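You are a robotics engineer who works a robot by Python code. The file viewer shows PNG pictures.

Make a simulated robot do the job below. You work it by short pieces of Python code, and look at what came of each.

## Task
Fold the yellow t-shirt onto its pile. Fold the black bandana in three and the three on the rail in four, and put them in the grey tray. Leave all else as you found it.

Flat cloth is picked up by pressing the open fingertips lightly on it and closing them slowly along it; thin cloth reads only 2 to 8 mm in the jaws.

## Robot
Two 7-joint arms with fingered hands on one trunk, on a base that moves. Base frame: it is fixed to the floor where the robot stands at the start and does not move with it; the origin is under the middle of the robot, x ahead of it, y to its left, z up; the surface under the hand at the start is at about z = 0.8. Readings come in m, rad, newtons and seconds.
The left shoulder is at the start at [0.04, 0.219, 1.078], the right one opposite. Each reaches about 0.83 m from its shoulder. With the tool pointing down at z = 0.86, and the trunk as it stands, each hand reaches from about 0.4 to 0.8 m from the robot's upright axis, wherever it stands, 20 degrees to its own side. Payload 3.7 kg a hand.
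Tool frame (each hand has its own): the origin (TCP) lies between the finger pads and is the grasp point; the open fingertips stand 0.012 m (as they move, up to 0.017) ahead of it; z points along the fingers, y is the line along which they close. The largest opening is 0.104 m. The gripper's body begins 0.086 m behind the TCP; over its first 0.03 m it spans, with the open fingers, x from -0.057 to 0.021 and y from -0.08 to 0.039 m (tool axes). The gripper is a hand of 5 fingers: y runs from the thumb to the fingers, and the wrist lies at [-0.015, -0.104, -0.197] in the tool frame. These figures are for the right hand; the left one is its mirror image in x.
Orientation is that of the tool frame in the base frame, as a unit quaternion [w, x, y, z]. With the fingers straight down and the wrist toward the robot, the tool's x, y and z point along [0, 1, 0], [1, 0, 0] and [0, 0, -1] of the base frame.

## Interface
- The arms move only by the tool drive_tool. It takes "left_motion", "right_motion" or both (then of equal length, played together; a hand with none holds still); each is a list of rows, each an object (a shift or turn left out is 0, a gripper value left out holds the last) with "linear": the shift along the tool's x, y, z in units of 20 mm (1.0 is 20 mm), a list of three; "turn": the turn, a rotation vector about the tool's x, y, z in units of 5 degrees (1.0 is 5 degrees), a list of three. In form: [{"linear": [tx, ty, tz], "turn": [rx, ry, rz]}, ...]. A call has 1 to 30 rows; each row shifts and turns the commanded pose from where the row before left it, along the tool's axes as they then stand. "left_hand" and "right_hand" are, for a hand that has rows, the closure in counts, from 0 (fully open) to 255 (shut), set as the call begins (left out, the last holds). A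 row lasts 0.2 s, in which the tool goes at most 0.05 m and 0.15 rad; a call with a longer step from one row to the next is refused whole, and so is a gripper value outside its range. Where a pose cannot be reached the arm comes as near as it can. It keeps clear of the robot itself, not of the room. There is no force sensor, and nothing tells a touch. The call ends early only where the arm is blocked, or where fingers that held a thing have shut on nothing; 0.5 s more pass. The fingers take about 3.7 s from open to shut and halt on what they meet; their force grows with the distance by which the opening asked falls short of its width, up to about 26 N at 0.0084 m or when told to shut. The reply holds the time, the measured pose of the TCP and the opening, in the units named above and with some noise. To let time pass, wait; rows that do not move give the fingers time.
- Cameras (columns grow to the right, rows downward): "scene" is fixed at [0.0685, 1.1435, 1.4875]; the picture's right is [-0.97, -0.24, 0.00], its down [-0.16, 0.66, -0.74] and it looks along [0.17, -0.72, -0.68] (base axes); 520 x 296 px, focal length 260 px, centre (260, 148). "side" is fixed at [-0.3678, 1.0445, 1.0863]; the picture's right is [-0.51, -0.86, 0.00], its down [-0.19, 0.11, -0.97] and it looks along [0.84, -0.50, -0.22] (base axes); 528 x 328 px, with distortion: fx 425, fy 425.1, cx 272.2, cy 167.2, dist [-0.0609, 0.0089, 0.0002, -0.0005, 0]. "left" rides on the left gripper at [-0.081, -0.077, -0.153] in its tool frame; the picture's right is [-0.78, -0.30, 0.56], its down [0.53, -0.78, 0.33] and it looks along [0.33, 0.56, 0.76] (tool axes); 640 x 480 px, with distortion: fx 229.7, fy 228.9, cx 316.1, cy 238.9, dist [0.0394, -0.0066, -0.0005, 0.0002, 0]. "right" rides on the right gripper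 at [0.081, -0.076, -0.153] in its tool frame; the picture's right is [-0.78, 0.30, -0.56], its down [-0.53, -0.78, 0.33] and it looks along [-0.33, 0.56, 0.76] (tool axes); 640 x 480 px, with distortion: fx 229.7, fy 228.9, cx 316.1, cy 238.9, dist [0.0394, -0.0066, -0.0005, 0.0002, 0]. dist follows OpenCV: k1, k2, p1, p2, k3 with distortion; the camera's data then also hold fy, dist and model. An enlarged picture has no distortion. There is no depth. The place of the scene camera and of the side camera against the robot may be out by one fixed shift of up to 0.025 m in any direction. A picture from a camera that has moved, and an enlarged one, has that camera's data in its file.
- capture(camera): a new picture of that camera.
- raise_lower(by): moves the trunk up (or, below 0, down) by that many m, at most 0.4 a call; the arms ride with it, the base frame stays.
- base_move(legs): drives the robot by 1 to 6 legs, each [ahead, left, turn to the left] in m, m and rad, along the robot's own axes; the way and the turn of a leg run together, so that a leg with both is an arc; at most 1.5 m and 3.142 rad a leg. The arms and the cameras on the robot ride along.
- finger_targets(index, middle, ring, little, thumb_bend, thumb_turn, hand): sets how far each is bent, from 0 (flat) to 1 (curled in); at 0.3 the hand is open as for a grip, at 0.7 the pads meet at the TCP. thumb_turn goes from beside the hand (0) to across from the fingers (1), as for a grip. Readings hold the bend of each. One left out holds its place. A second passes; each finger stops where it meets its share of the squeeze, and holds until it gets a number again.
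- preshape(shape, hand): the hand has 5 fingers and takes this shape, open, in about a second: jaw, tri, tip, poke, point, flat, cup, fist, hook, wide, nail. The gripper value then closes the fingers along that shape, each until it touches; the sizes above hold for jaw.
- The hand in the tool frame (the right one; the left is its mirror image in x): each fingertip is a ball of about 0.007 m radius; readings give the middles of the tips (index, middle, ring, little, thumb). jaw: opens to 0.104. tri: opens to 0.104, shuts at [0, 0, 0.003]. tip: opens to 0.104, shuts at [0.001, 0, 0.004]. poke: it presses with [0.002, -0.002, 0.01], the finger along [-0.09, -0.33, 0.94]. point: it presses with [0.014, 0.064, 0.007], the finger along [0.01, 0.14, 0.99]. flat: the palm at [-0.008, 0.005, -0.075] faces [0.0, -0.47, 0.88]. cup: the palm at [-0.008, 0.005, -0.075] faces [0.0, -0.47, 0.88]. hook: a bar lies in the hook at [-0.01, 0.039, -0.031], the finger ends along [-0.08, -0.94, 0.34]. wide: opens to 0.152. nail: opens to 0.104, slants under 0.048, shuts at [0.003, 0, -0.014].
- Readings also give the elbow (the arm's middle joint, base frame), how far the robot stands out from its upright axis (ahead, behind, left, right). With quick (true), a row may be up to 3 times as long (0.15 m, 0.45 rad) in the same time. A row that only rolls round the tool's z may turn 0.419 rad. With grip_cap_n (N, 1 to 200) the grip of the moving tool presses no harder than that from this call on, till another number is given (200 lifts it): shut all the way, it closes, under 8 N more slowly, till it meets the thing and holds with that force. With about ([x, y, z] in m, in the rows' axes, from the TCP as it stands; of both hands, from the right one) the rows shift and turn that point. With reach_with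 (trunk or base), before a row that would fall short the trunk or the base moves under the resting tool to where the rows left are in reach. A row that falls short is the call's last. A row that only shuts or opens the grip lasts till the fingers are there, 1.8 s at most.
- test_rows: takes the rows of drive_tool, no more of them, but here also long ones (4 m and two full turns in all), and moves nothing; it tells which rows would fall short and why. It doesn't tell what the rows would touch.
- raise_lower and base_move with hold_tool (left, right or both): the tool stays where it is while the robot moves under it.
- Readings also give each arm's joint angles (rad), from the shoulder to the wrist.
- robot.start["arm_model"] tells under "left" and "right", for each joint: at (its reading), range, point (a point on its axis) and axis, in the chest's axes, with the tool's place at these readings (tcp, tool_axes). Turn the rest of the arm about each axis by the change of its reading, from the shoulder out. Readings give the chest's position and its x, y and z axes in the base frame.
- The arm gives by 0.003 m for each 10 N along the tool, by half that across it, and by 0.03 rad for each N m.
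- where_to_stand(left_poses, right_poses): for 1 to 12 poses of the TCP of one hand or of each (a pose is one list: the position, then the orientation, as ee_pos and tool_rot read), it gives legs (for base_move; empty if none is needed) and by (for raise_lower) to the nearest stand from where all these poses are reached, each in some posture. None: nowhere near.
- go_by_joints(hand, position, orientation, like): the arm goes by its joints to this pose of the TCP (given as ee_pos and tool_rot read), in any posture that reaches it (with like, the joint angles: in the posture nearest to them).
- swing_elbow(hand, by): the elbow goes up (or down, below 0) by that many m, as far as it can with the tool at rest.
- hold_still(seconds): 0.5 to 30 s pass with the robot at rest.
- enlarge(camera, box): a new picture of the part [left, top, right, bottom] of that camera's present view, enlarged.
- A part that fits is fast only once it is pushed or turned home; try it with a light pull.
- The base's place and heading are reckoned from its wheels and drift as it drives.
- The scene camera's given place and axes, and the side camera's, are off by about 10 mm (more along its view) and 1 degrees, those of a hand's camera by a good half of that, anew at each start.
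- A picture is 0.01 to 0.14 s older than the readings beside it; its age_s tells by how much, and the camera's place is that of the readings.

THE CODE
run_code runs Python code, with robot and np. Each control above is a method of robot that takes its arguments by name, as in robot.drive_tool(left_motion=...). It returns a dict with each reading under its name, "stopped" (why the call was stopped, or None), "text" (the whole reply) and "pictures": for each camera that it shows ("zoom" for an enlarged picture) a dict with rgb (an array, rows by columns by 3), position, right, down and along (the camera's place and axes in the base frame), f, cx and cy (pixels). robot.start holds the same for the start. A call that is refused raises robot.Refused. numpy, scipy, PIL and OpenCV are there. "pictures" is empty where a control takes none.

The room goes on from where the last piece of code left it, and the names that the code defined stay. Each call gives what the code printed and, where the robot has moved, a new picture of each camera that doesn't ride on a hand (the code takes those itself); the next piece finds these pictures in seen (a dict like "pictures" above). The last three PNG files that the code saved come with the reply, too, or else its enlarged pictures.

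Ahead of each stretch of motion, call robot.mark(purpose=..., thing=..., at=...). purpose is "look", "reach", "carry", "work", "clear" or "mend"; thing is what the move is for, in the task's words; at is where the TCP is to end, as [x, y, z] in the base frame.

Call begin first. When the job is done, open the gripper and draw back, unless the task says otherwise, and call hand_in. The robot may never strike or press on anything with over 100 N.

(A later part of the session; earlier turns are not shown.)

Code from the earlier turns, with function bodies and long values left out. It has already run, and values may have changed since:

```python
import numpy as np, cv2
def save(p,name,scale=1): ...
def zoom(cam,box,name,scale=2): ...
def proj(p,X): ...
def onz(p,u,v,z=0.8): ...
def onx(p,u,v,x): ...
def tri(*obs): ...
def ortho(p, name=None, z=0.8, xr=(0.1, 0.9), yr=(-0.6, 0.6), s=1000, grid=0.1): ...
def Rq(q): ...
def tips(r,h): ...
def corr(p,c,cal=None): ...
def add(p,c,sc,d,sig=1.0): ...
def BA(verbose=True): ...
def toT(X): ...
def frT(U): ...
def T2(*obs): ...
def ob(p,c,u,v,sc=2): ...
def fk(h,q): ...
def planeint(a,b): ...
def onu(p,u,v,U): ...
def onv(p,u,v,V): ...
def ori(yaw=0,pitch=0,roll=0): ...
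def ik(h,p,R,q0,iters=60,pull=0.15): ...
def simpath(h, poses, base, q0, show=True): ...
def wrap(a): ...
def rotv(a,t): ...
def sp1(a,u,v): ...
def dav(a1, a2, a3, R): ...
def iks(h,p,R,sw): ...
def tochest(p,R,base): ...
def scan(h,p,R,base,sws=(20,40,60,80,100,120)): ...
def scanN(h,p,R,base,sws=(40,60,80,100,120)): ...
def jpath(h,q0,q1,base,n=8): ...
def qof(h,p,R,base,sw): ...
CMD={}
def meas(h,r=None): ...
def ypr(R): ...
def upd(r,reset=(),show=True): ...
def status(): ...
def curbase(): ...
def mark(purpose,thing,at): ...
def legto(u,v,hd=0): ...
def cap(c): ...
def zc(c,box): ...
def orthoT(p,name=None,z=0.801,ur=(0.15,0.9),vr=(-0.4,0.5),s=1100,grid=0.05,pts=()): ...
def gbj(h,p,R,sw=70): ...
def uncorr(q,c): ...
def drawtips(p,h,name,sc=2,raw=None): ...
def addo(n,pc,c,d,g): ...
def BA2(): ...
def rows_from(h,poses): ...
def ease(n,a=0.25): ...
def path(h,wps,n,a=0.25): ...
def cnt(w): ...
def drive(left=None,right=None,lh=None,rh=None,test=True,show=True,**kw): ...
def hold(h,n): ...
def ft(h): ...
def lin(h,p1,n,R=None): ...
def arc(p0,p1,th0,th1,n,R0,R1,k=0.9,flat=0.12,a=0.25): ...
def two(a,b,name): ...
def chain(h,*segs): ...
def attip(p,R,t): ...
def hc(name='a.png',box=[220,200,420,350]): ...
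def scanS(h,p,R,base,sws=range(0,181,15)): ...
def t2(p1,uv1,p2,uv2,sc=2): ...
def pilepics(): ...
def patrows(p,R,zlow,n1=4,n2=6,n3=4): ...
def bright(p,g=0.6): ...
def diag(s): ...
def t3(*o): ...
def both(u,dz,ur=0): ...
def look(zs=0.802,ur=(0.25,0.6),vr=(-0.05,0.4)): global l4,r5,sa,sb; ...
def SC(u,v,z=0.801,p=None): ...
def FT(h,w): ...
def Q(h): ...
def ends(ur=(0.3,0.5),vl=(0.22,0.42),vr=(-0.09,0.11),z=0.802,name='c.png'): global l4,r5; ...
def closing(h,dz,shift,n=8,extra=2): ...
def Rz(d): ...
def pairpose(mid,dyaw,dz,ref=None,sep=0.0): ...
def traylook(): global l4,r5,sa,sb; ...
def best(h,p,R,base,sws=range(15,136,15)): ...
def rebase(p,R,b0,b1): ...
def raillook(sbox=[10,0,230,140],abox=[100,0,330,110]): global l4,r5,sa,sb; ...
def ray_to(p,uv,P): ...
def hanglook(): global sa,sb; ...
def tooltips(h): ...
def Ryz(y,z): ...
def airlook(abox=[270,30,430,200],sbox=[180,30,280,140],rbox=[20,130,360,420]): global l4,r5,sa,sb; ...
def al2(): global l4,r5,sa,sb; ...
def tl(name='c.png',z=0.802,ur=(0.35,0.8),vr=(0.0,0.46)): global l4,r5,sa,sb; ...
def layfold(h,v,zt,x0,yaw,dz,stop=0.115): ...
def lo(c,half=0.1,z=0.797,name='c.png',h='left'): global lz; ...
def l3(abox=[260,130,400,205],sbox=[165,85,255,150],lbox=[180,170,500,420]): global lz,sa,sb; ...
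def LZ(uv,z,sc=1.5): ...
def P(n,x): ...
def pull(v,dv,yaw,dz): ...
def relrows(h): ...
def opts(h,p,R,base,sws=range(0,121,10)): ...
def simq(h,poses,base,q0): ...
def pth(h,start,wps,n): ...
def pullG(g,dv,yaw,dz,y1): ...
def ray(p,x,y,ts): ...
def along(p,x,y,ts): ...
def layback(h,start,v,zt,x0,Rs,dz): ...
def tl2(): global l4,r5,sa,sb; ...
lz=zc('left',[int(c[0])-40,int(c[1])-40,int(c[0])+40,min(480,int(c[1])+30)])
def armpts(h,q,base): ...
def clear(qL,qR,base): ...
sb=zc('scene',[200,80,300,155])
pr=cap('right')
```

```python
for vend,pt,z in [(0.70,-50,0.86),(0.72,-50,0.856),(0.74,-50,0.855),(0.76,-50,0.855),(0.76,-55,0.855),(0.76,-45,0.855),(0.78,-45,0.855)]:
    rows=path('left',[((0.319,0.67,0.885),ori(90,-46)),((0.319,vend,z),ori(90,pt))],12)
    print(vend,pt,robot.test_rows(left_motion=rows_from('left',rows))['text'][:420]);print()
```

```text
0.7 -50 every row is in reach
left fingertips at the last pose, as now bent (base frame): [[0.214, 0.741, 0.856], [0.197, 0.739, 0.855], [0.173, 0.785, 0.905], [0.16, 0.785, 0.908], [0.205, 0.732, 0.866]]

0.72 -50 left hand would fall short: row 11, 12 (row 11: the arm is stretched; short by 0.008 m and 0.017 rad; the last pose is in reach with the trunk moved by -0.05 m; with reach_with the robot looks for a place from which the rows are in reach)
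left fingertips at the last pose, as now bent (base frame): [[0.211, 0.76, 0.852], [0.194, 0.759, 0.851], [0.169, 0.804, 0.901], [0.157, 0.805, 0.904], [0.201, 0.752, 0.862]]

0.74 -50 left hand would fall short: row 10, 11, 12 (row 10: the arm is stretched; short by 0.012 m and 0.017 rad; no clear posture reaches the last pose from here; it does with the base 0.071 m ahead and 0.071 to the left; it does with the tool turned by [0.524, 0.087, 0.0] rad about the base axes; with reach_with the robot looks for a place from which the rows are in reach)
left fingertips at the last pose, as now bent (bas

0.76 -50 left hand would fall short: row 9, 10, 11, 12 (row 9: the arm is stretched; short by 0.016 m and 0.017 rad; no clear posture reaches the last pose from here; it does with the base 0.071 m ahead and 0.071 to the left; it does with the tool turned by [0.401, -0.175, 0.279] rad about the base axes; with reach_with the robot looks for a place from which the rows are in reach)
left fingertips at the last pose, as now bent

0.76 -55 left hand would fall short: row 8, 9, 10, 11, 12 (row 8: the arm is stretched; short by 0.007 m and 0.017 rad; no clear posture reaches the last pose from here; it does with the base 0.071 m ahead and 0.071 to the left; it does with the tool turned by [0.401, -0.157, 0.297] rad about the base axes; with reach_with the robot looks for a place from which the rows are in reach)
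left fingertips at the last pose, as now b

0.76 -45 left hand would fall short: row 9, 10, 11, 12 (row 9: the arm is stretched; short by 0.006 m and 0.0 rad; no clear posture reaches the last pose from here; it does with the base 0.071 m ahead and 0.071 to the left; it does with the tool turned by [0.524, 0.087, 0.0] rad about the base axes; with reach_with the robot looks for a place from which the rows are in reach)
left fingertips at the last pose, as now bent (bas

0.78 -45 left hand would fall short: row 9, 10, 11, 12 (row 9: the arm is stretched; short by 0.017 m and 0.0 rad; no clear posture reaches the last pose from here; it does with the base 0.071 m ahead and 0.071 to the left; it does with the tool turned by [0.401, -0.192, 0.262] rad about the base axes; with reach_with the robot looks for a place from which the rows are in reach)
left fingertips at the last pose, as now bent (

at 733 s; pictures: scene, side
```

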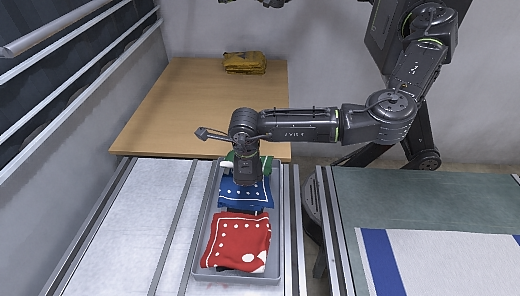

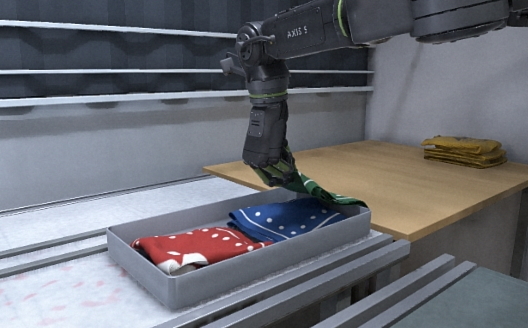

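```python
print(curbase())
for dz in (0,-0.05,-0.10,-0.15):
    b=list(curbase()); b[3]+=dz
    for vend,pt in [(0.72,-50),(0.74,-50),(0.76,-50),(0.76,-42)]:
        rows=path('left',[((0.319,0.67,0.885),ori(90,-46)),((0.319,vend,0.855),ori(90,pt))],12)
        try:
            o=simq('left',rows,b,Q('left'))
            print(dz,vend,pt,o if not isinstance(o,(list,tuple)) else [np.round(x,3) if np.ndim(x)<2 else np.round(x[-1],2) for x in o][-3:])
        except Exception as e: print(e)
```

```text
(np.float64(-0.1865), np.float64(0.1932), np.float64(-0.03267527790682839), np.float64(1.2298))
  left err 0.014 margin 0.01 elb v 0.600..0.673 z>=1.141 wr z>=1.067 qend [ 1.12  0.84 -1.11  0.35  1.55 -1.45  1.  ] elbend [0.06 0.63 1.14]
0 0.72 -50 [ 1.11702607  0.83515198 -1.10902849  0.34681596  1.55235365 -1.44590811
  1.00227901]
  left err 0.024 margin 0.02 elb v 0.604..0.673 z>=1.143 wr z>=1.071 qend [ 1.2   0.73 -1.08  0.06  1.48 -1.46  0.83] elbend [0.09 0.61 1.15]
0 0.74 -50 [ 1.19845228  0.72993152 -1.07600359  0.05593155  1.47829336 -1.46019692
  0.8272324 ]
  left err 0.039 margin 0.00 elb v 0.603..0.673 z>=1.144 wr z>=1.077 qend [ 1.11  0.87 -1.01  0.33  1.45 -1.49  0.95] elbend [0.05 0.64 1.14]
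0 0.76 -50 [ 1.10762556  0.86768942 -1.00509477  0.33491     1.45187484 -1.48566499
  0.95006076]
  left err 0.016 margin 0.01 elb v 0.602..0.673 z>=1.147 wr z>=1.076 qend [ 1.22  0.72 -1.14  0.04  1.43 -1.38  0.85] elbend [0.09 0.6  1.15]
0 0.76 -42 [ 1.21800519  0.71775567 -1.13841581  0.04346698  1.42543979 -1.37509936
  0.84901695]
  left err 0.000 margin 0.17 elb v 0.623..0.679 z>=1.117 wr z>=1.062 qend [ 1.27  0.79 -1.24  0.21  1.61 -1.52  0.94] elbend [0.08 0.62 1.12]
-0.05 0.72 -50 [ 1.26837553  0.79458434 -1.24476646  0.20515083  1.60979656 -1.520915
  0.9395032 ]
  left err 0.015 margin 0.02 elb v 0.611..0.679 z>=1.116 wr z>=1.067 qend [ 1.22  0.88 -1.16  0.36  1.55 -1.53  1.  ] elbend [0.06 0.64 1.12]
-0.05 0.74 -50 [ 1.22441439  0.88329289 -1.16116042  0.35506628  1.55368618 -1.53206556
  0.99582276]
  left err 0.026 margin 0.01 elb v 0.613..0.679 z>=1.119 wr z>=1.071 qend [ 1.31  0.77 -1.13  0.05  1.46 -1.54  0.81] elbend [0.09 0.62 1.13]
-0.05 0.76 -50 [ 1.30626498  0.76755568 -1.12566437  0.04753687  1.45804645 -1.54497005
  0.81311614]
  left err 0.005 margin 0.02 elb v 0.610..0.679 z>=1.123 wr z>=1.073 qend [ 1.32  0.74 -1.26  0.06  1.49 -1.45  0.86] elbend [0.09 0.61 1.13]
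-0.05 0.76 -42 [ 1.31869043  0.74291582 -1.26341362  0.05873383  1.49189274 -1.44985758
  0.86210807]
  left err 0.000 margin 0.37 elb v 0.651..0.683 z>=1.090 wr z>=1.062 qend [ 1.34  0.92 -1.31  0.45  1.64 -1.59  1.08] elbend [0.06 0.65 1.09]
-0.1 0.72 -50 [ 1.3418729   0.92312863 -1.30893409  0.45211973  1.64257925 -1.58986238
  1.08117309]
  left err 0.005 margin 0.02 elb v 0.614..0.683 z>=1.092 wr z>=1.063 qend [ 1.41  0.76 -1.32  0.05  1.59 -1.61  0.85] elbend [0.09 0.61 1.1 ]
-0.1 0.74 -50 [ 1.40873579  0.76037715 -1.31572741  0.05124324  1.59263836 -1.60940945
  0.85029992]
  left err 0.019 margin 0.01 elb v 0.615..0.683 z>=1.092 wr z>=1.068 qend [ 1.41  0.78 -1.22  0.04  1.49 -1.62  0.82] elbend [0.09 0.62 1.1 ]
-0.1 0.76 -50 [ 1.41412697  0.77937903 -1.22084293  0.04378582  1.48620787 -1.62052609
  0.82381218]
  left err 0.000 margin 0.26 elb v 0.639..0.683 z>=1.092 wr z>=1.071 qend [ 1.39  0.87 -1.34  0.3   1.52 -1.54  0.99] elbend [0.07 0.64 1.1 ]
-0.1 0.76 -42 [ 1.39239403  0.86552586 -1.33655965  0.29678503  1.51799233 -1.53898428
  0.99017247]
  left err 0.000 margin 0.27 elb v 0.659..0.683 z>=1.060 wr z>=1.062 qend [ 1.47  0.96 -1.39  0.52  1.67 -1.67  1.13] elbend [0.05 0.66 1.06]
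-0.15 0.72 -50 [ 1.46617554  0.96418668 -1.39028603  0.52035318  1.66582778 -1.66580515
  1.13194048]
  left err 0.001 margin 0.11 elb v 0.627..0.683 z>=1.060 wr z>=1.062 qend [ 1.51  0.81 -1.4   0.15  1.62 -1.69  0.91] elbend [0.08 0.63 1.07]
-0.15 0.74 -50 [ 1.50900772  0.81266196 -1.40282926  0.14878044  1.62279992 -1.68616757
  0.91461114]
  left err 0.017 margin 0.00 elb v 0.618..0.683 z>=1.060 wr z>=1.066 qend [ 1.48  0.92 -1.31  0.33  1.56 -1.7   0.99] elbend [0.06 0.65 1.07]
-0.15 0.76 -50 [ 1.476855    0.92237355 -1.30986781  0.33491     1.56044757 -1.69645239
  0.98992341]
  left err 0.000 margin 0.27 elb v 0.649..0.683 z>=1.060 wr z>=1.071 qend [ 1.51  0.91 -1.42  0.38  1.54 -1.62  1.04] elbend [0.06 0.65 1.07]
-0.15 0.76 -42 [ 1.50864837  0.91326338 -1.41658356  0.38378764  1.5358084  -1.62125048
  1.04089015]
at 733 s; pictures: none, as the robot has not moved
```

```python
b=[-0.105,0.200,0,1.2298]
rows=path('left',[((0.319,0.67,0.880),ori(90,-48)),((0.319,0.755,0.855),ori(90,-55))],12)
q=simq('left',hold('left',3) if False else [CMD['left']]*3,b,Q('left'))
q=simq('left',rows,b,q)
b2=[-0.09,0.200,0,1.2298]
q=simq('left',[CMD['left']]*3,b2,Q('left')); q=simq('left',rows,b2,q)
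print(legto(-0.09,0.200,0))
print(np.round(armpts('right',Q('right'),curbase()),3) if False else '')
```

```text
left err 0.000 margin 0.69 elb v 0.718..0.718 z>=1.178 wr z>=1.110 qend [ 0.95  1.3  -1.19  1.53  1.56 -1.32  1.75] elbend [0.02 0.72 1.18]
  left err 0.000 margin 0.45 elb v 0.681..0.718 z>=1.140 wr z>=1.054 qend [ 0.98  1.04 -1.15  0.48  1.78 -1.46  0.91] elbend [0.09 0.68 1.14]
  left err 0.000 margin 0.71 elb v 0.722..0.722 z>=1.185 wr z>=1.110 qend [ 0.93  1.35 -1.19  1.59  1.57 -1.29  1.77] elbend [0.02 0.72 1.18]
  left err 0.000 margin 0.58 elb v 0.694..0.722 z>=1.145 wr z>=1.054 qend [ 0.93  1.12 -1.16  0.63  1.83 -1.43  0.96] elbend [0.08 0.69 1.15]
[0.09966583345769782, 0.013200515692180885, 0.0005702911834783164]
at 733 s; pictures: none, as the robot has not moved
```

```python
mark('carry','green bandana',[0.319,0.755,0.856])
b0=curbase(); pL0=meas('left')[0].copy(); cR=CMD['right']
r=robot.base_move(legs=[legto(-0.100,0.198,0)],hold_tool='left')
print(r['stopped']); upd(r,reset=('left','right'))
print(CMD['left'][0],pL0)
l3([230,140,420,258],[200,115,300,205],[160,100,580,440])
```

```text
None
t 736.6 stopped None base [-0.0997  0.2072] -0.1 chest z 1.2299
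  left [0.323  0.6092 0.8969] [ 89.9 -45.2  -0.2] d_cmd [0. 0. 0.] w 0.0 elb [0.02 0.73 1.18] q [ 0.93  1.32 -1.17  1.58  1.56 -1.31  1.78]
  right [0.5701 0.0435 1.231 ] [ 0.9 65.2 -0.9] d_cmd [0. 0. 0.] w 0.0358 elb [ 0.18 -0.22  1.22] q [ 1.54  0.75 -1.57  1.82 -0.27 -1.08  1.7 ]
[0.32295438 0.60920229 0.8969    ] [0.32139095 0.60955681 0.8965    ]
at 737 s; pictures: scene, side, a.png, b.png, c.png
```

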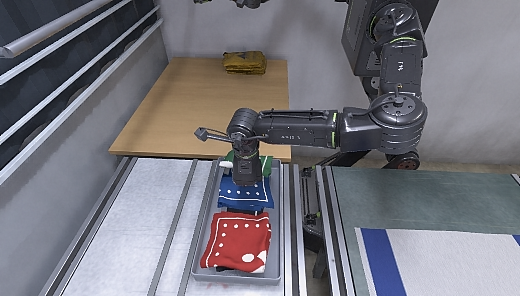

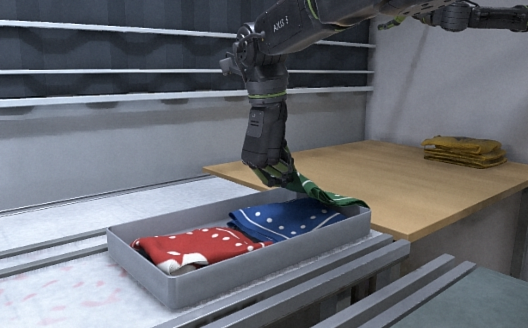

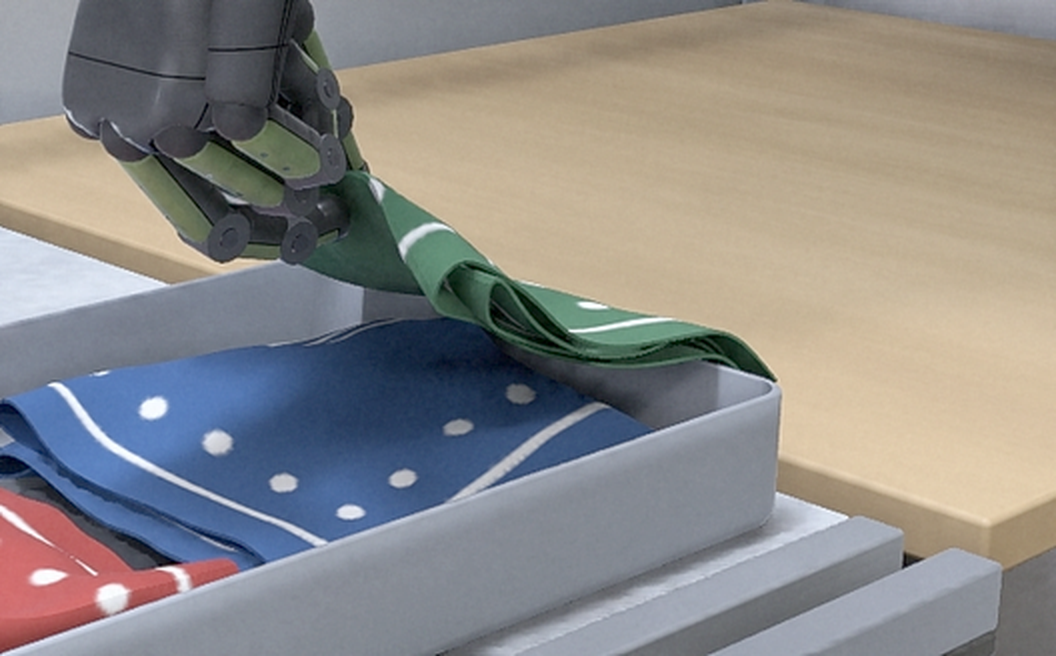

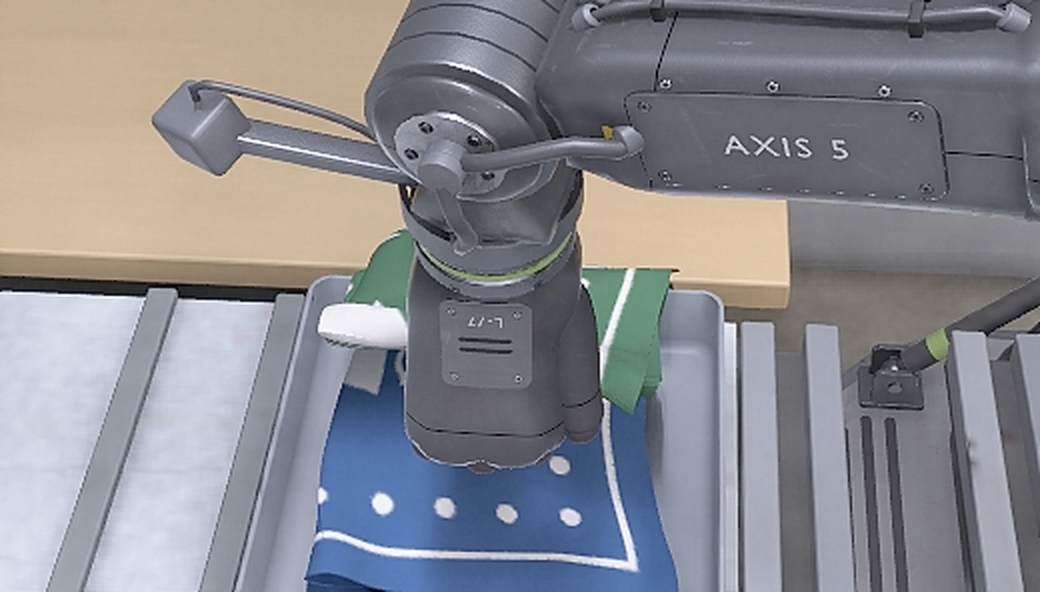

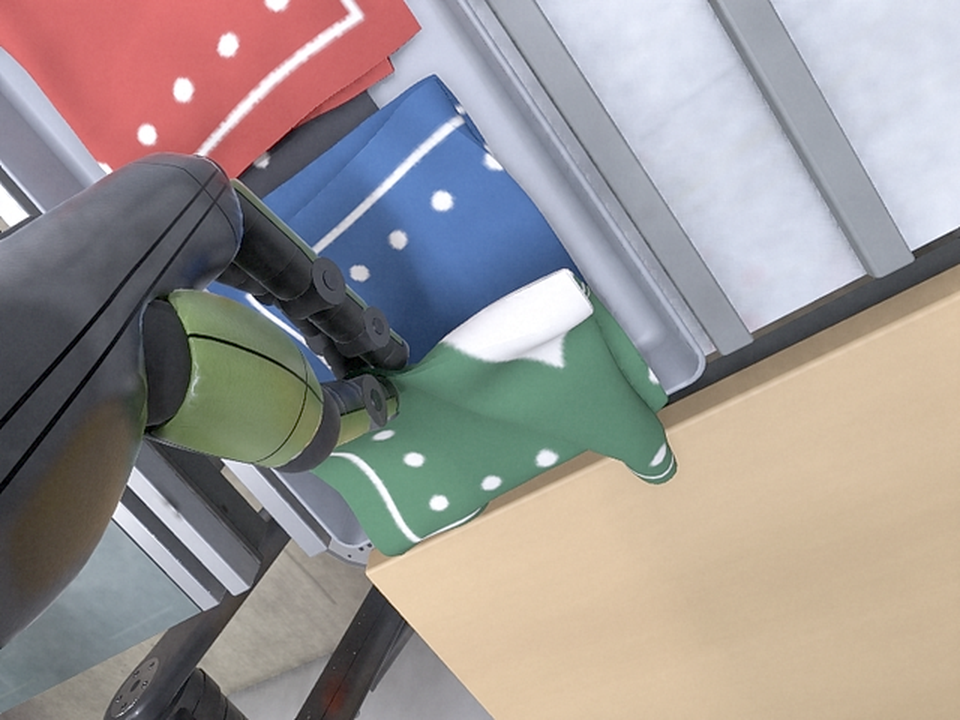

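```python
r=drive(left=path('left',[((0.320,0.655,0.875),ori(90,-49)),((0.318,0.705,0.863),ori(90,-53)),((0.317,0.750,0.858),ori(90,-56))],18))
l3([170,150,380,280],[200,140,300,240],[160,100,580,440])
```

```text
t 740.6 stopped None base [-0.0997  0.2072] -0.1 chest z 1.2299
  left [0.3178 0.7499 0.8577] [ 89.9 -55.8   0. ] d_cmd [ 0.8 -0.1 -0.3] w 0.0 elb [0.06 0.7  1.14] q [ 0.89  1.14 -1.09  0.71  1.8  -1.43  1.02]
  right [0.5701 0.0433 1.2311] [ 0.6 65.2 -0.7] d_cmd [-0.  -0.2  0.1] w 0.0358 elb [ 0.18 -0.22  1.22] q [ 1.54  0.76 -1.57  1.82 -0.27 -1.08  1.7 ]
at 741 s; pictures: scene, side, a.png, b.png, c.png
```

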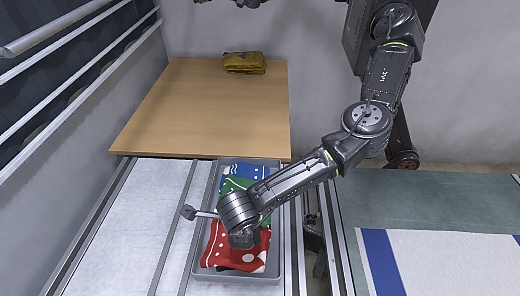

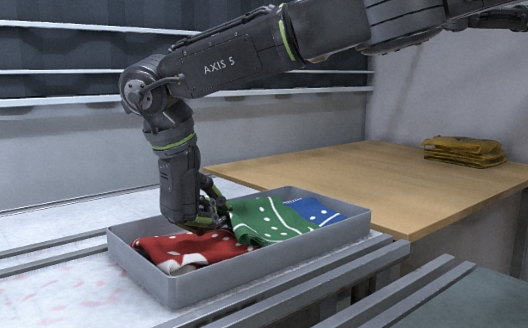

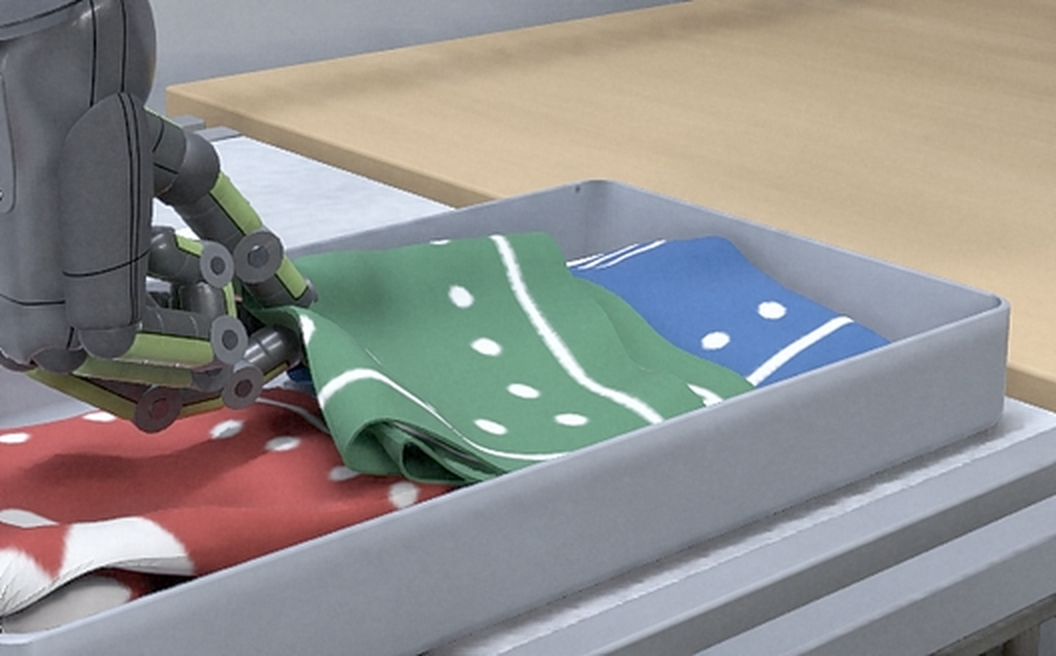

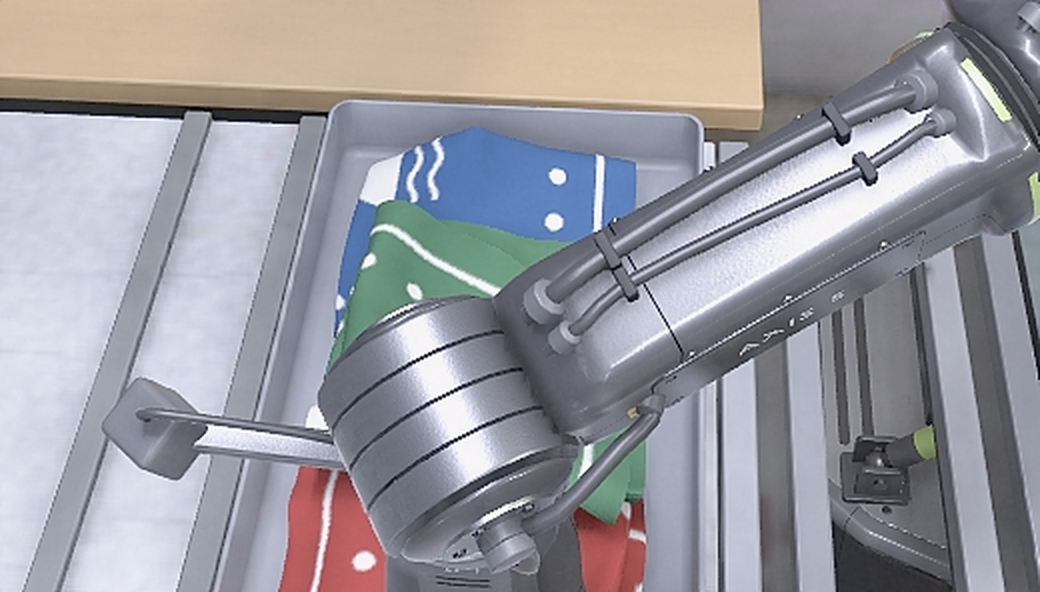

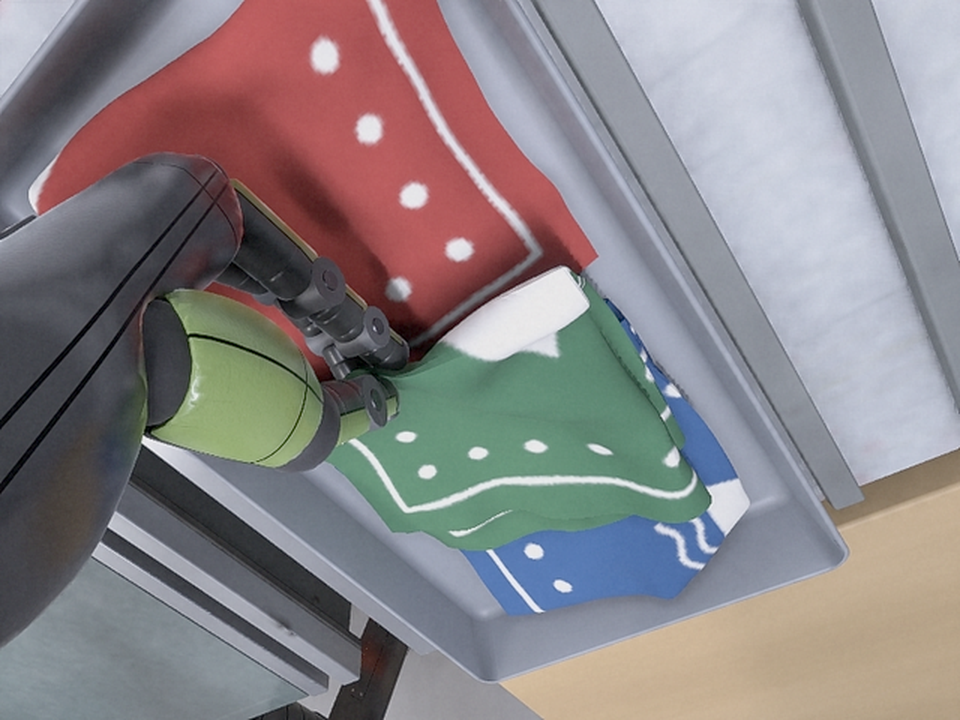

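```python
Rr_=ori(90,-56)
p1=np.array([0.316,0.758,0.848])
rows=path('left',[(p1,Rr_)],4)
sv=CMD['left']; CMD['left']=rows[-1]
p2=p1-0.013*Rr_[:,1]
rel=[(p1+(p2-p1)*min(1,k/6),Rr_) for k in range(1,8)]
CMD['left']=rel[-1]
p3=p2-0.032*Rr_[:,2]+[0,0,-0.008]
out=path('left',[(p3,ori(90,-54)),(p3+[-0.005,0.005,0.05],ori(90,-42)),((0.28,0.74,1.02),ori(80,-15))],16)
CMD['left']=sv
print(p2,p3)
print(robot.test_rows(left_motion=rows_from('left',rows+rel+out))['text'][:500])
r=drive(left=rows)
l3([170,150,380,280],[200,140,300,240],[160,100,580,440])
```

```text
[0.316      0.75073049 0.85877749] [0.316      0.77725969 0.86867166]
every row is in reach
left fingertips at the last pose, as now bent (base frame): [[0.167, 0.774, 1.016], [0.15, 0.776, 1.015], [0.133, 0.788, 1.085], [0.121, 0.788, 1.089], [0.156, 0.763, 1.02]]
t 741.9 stopped None base [-0.0997  0.2072] -0.1 chest z 1.2299
  left [0.3172 0.758  0.8476] [ 89.9 -55.8   0. ] d_cmd [ 1.2  0.  -0.4] w 0.0 elb [0.07 0.7  1.14] q [ 0.9   1.1  -1.09  0.6   1.79 -1.44  0.95]
  right [0.5701 0.0433 1.2311] [ 0.6 65.2 -0.7] d_cmd [-0.  -0.2  0.1] w 0.0358 elb [ 0.18 -0.22  1.22] q [ 1.54  0.76 -1.57  1.82 -0.27 -1.08  1.7 ]
at 742 s; pictures: scene, side, a.png, b.png, c.png
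```

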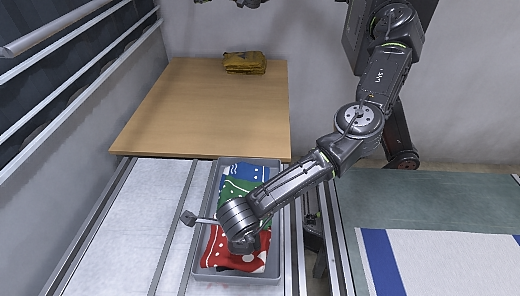

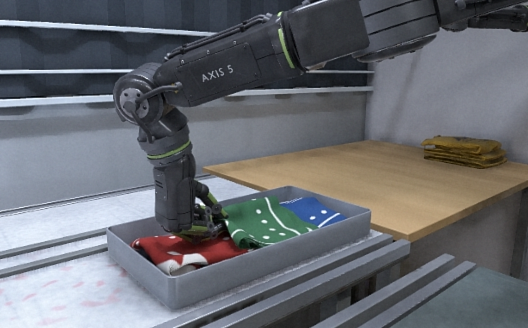

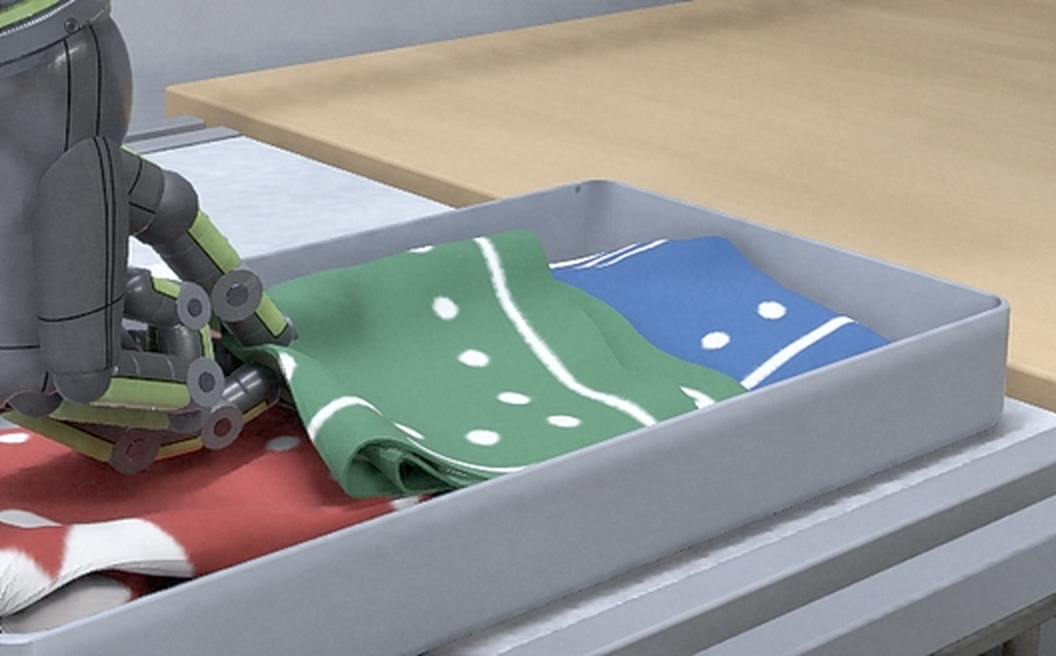

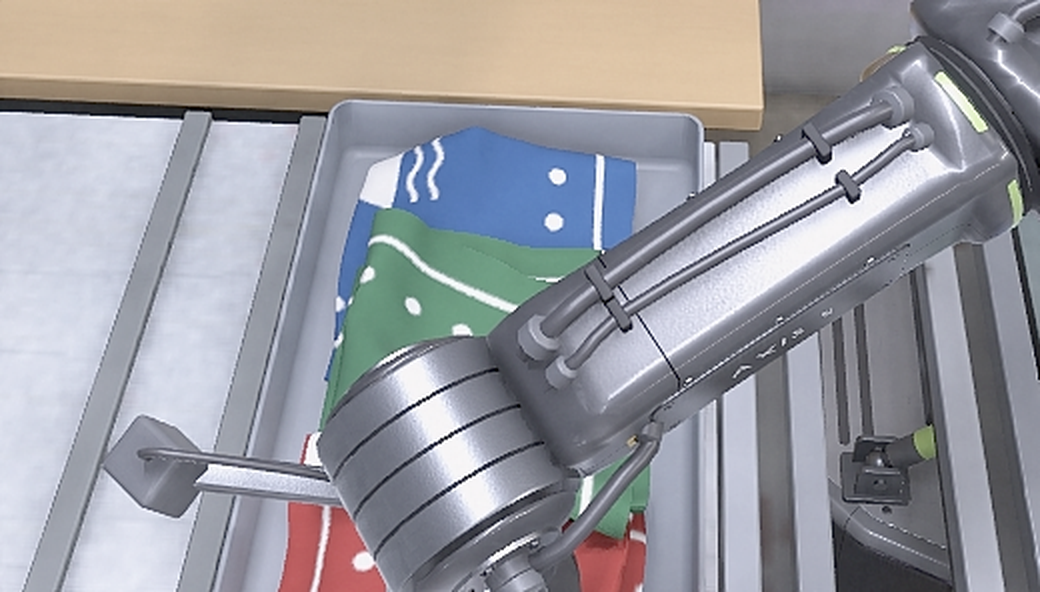

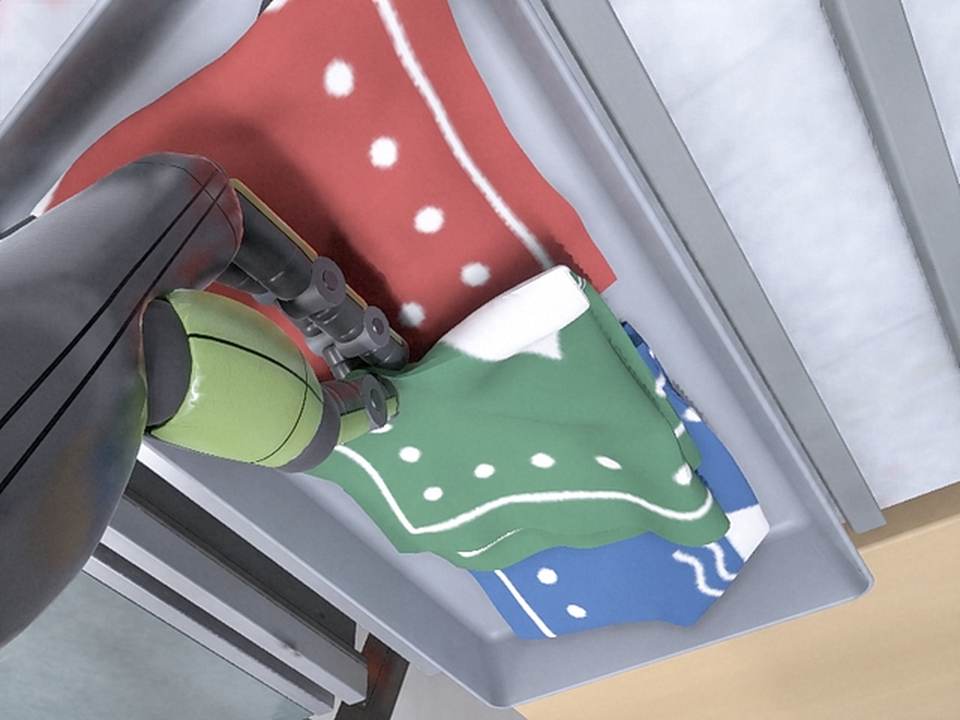

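```python
mark('clear','green bandana',[0.28,0.74,1.02])
r=drive(left=rel,lh=cnt(0.036))
l3([170,150,380,280],[200,140,300,240],[160,100,580,440])
```

```text
t 744.3 stopped None base [-0.0997  0.2072] -0.1 chest z 1.2299
  left [0.3169 0.7498 0.8594] [ 90.  -56.3  -0. ] d_cmd [ 0.9 -0.9  0.6] w 0.0355 elb [0.06 0.7  1.15] q [ 0.89  1.14 -1.08  0.7   1.8  -1.44  1.01]
  right [0.5701 0.0433 1.2311] [ 0.9 65.2 -0.9] d_cmd [-0.  -0.2  0.1] w 0.0358 elb [ 0.18 -0.22  1.22] q [ 1.54  0.76 -1.57  1.82 -0.27 -1.08  1.7 ]
at 744 s; pictures: scene, side, a.png, b.png, c.png
```

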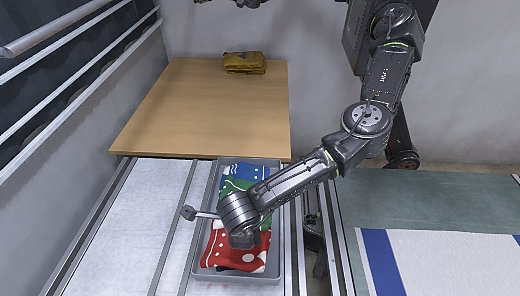

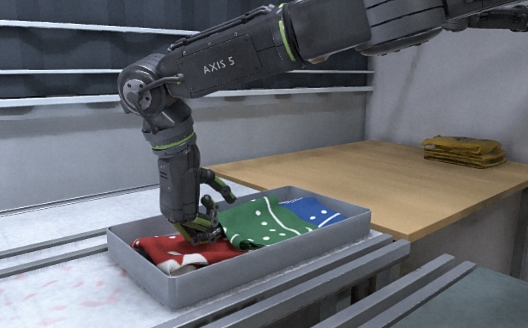

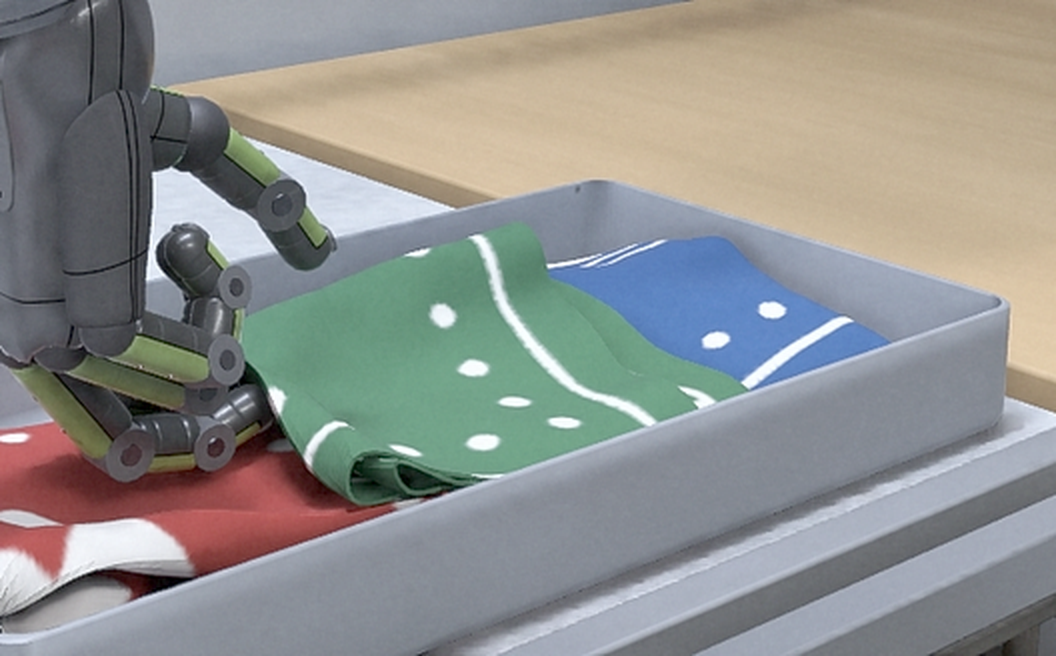

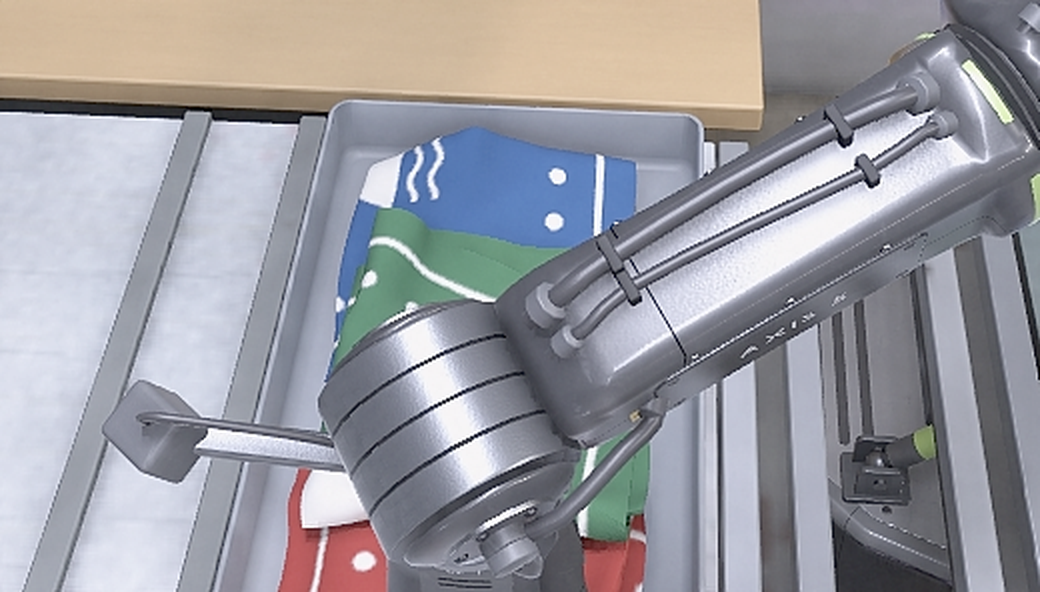

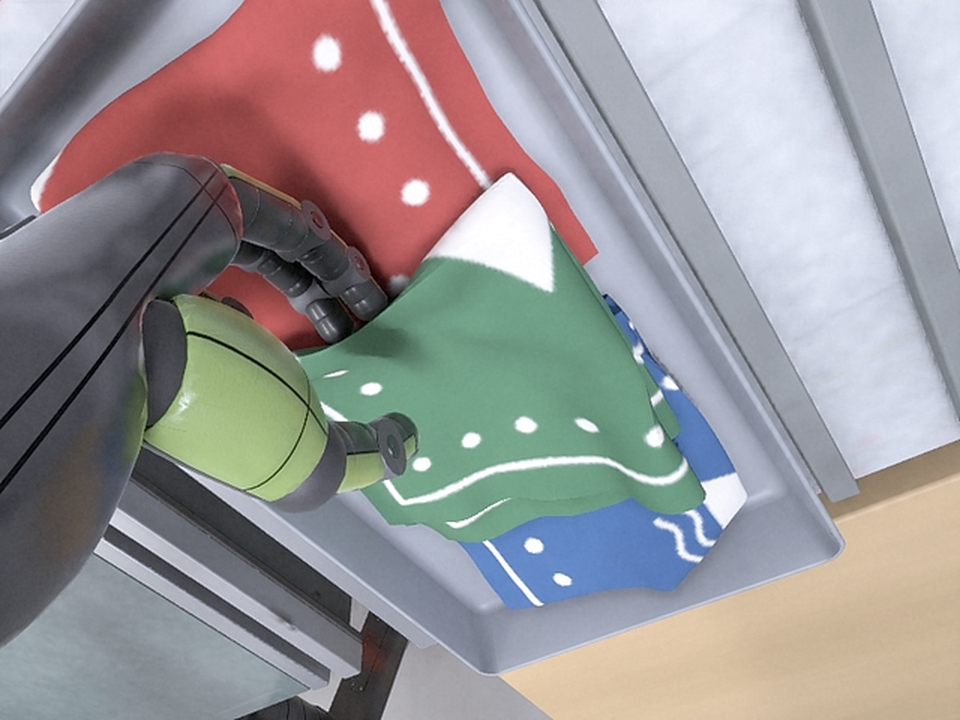

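```python
mark('clear','green bandana',[0.31,0.55,1.00])
out=path('left',[(p3,ori(90,-54)),(p3+[-0.003,0.004,0.05],ori(90,-42)),((0.312,0.70,0.975),ori(90,-18)),((0.31,0.55,1.00),ori(90,0))],22)
q=simq('left',out,curbase(),Q('left'))
r=drive(left=out)
l3([170,160,380,290],[190,150,310,290],[100,0,560,345])
```

```text
left err 0.000 margin 0.00 elb v 0.682..0.733 z>=1.143 wr z>=1.058 qend [ 1.58  1.03 -1.71  2.04  1.17 -2.    2.53] elbend [0.13 0.68 1.23]
t 749.2 stopped None base [-0.0997  0.2072] -0.1 chest z 1.2322
  left [0.3101 0.5486 1.001 ] [90.1  0.2 -0.1] d_cmd [ 0.1 -1.4  1. ] w 0.0355 elb [0.12 0.68 1.23] q [ 1.58  1.02 -1.69  2.05  1.16 -2.02  2.54]
  right [0.5705 0.0422 1.2309] [ 0.6 65.1 -0.6] d_cmd [ 0.4 -1.3 -0.1] w 0.0358 elb [ 0.18 -0.22  1.22] q [ 1.54  0.76 -1.57  1.82 -0.28 -1.08  1.7 ]
at 749 s; pictures: scene, side, a.png, b.png, c.png
```

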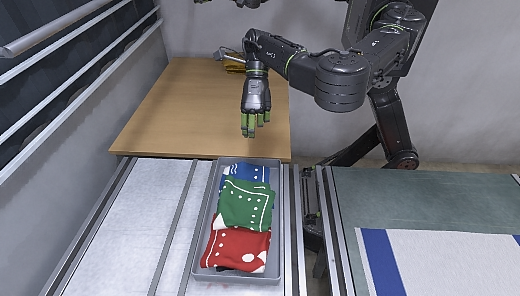

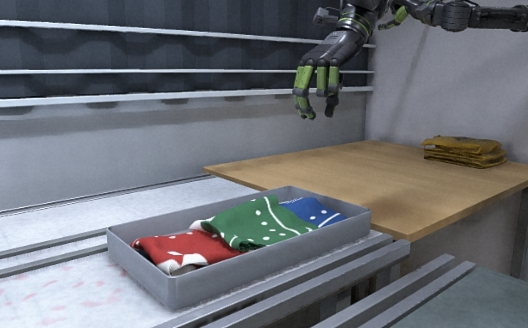

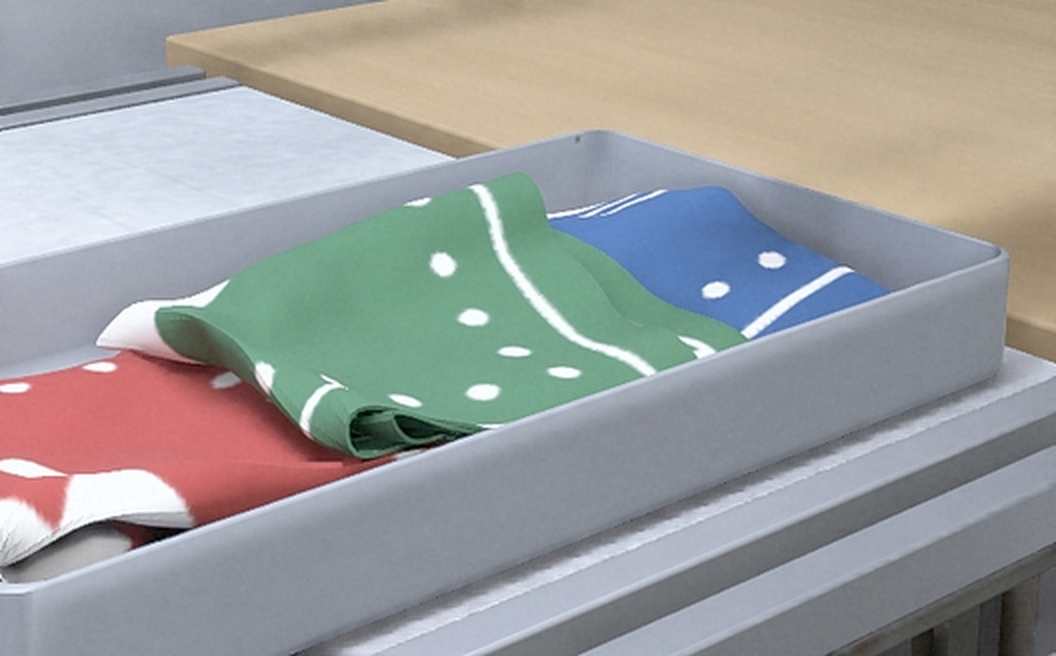

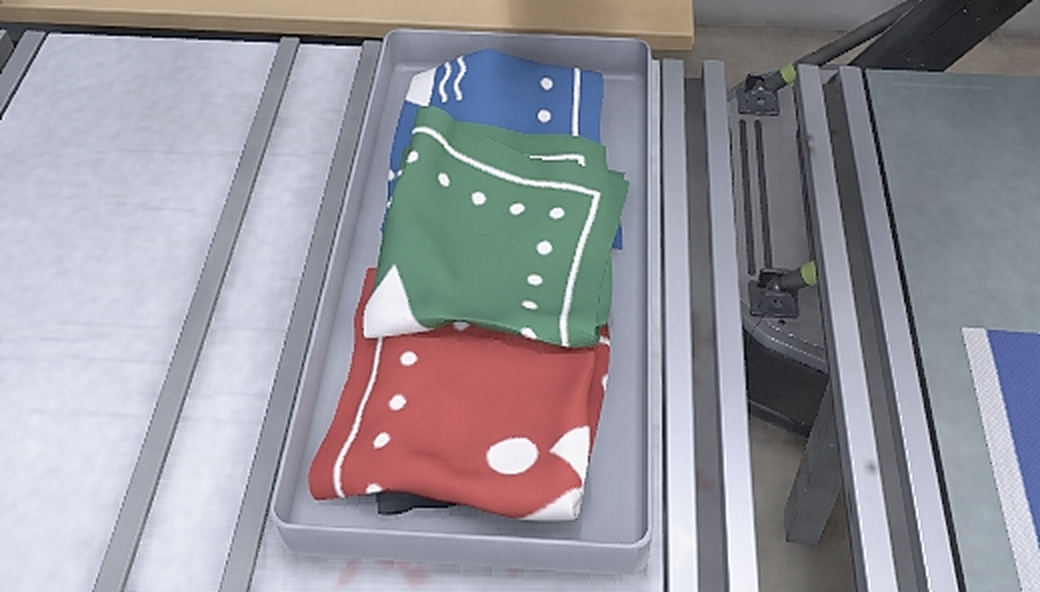

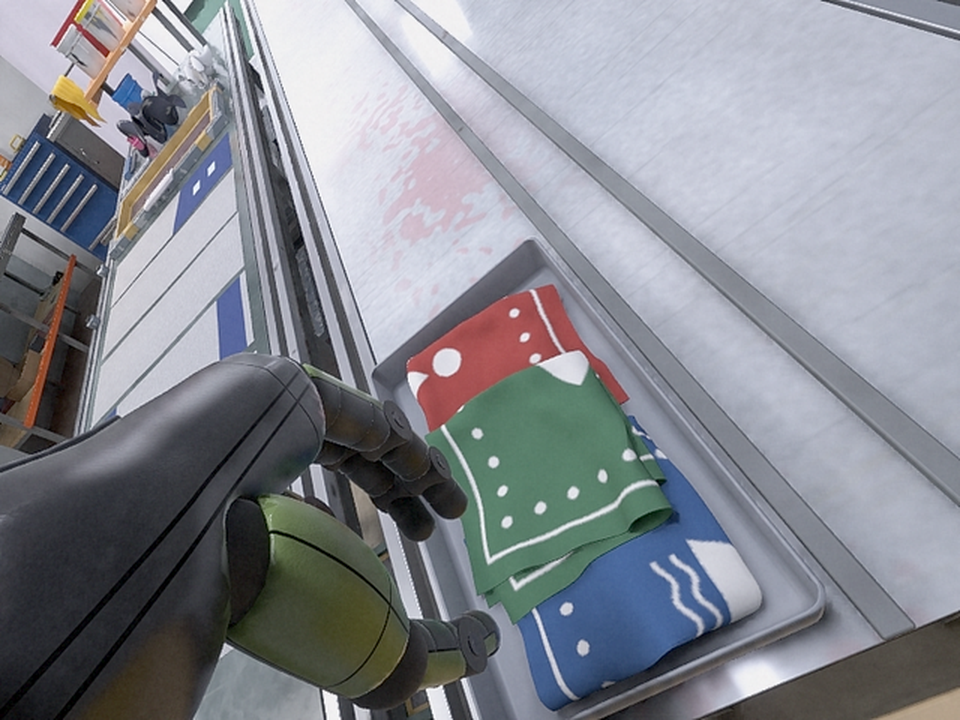

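```python
l3([200,180,340,268],[210,165,285,235],[290,150,450,320])
print(sb['rgb'].shape, lz['rgb'].shape)
```

```text
(296, 520, 3) (480, 640, 3)
at 749 s; pictures: a.png, b.png, c.png
```

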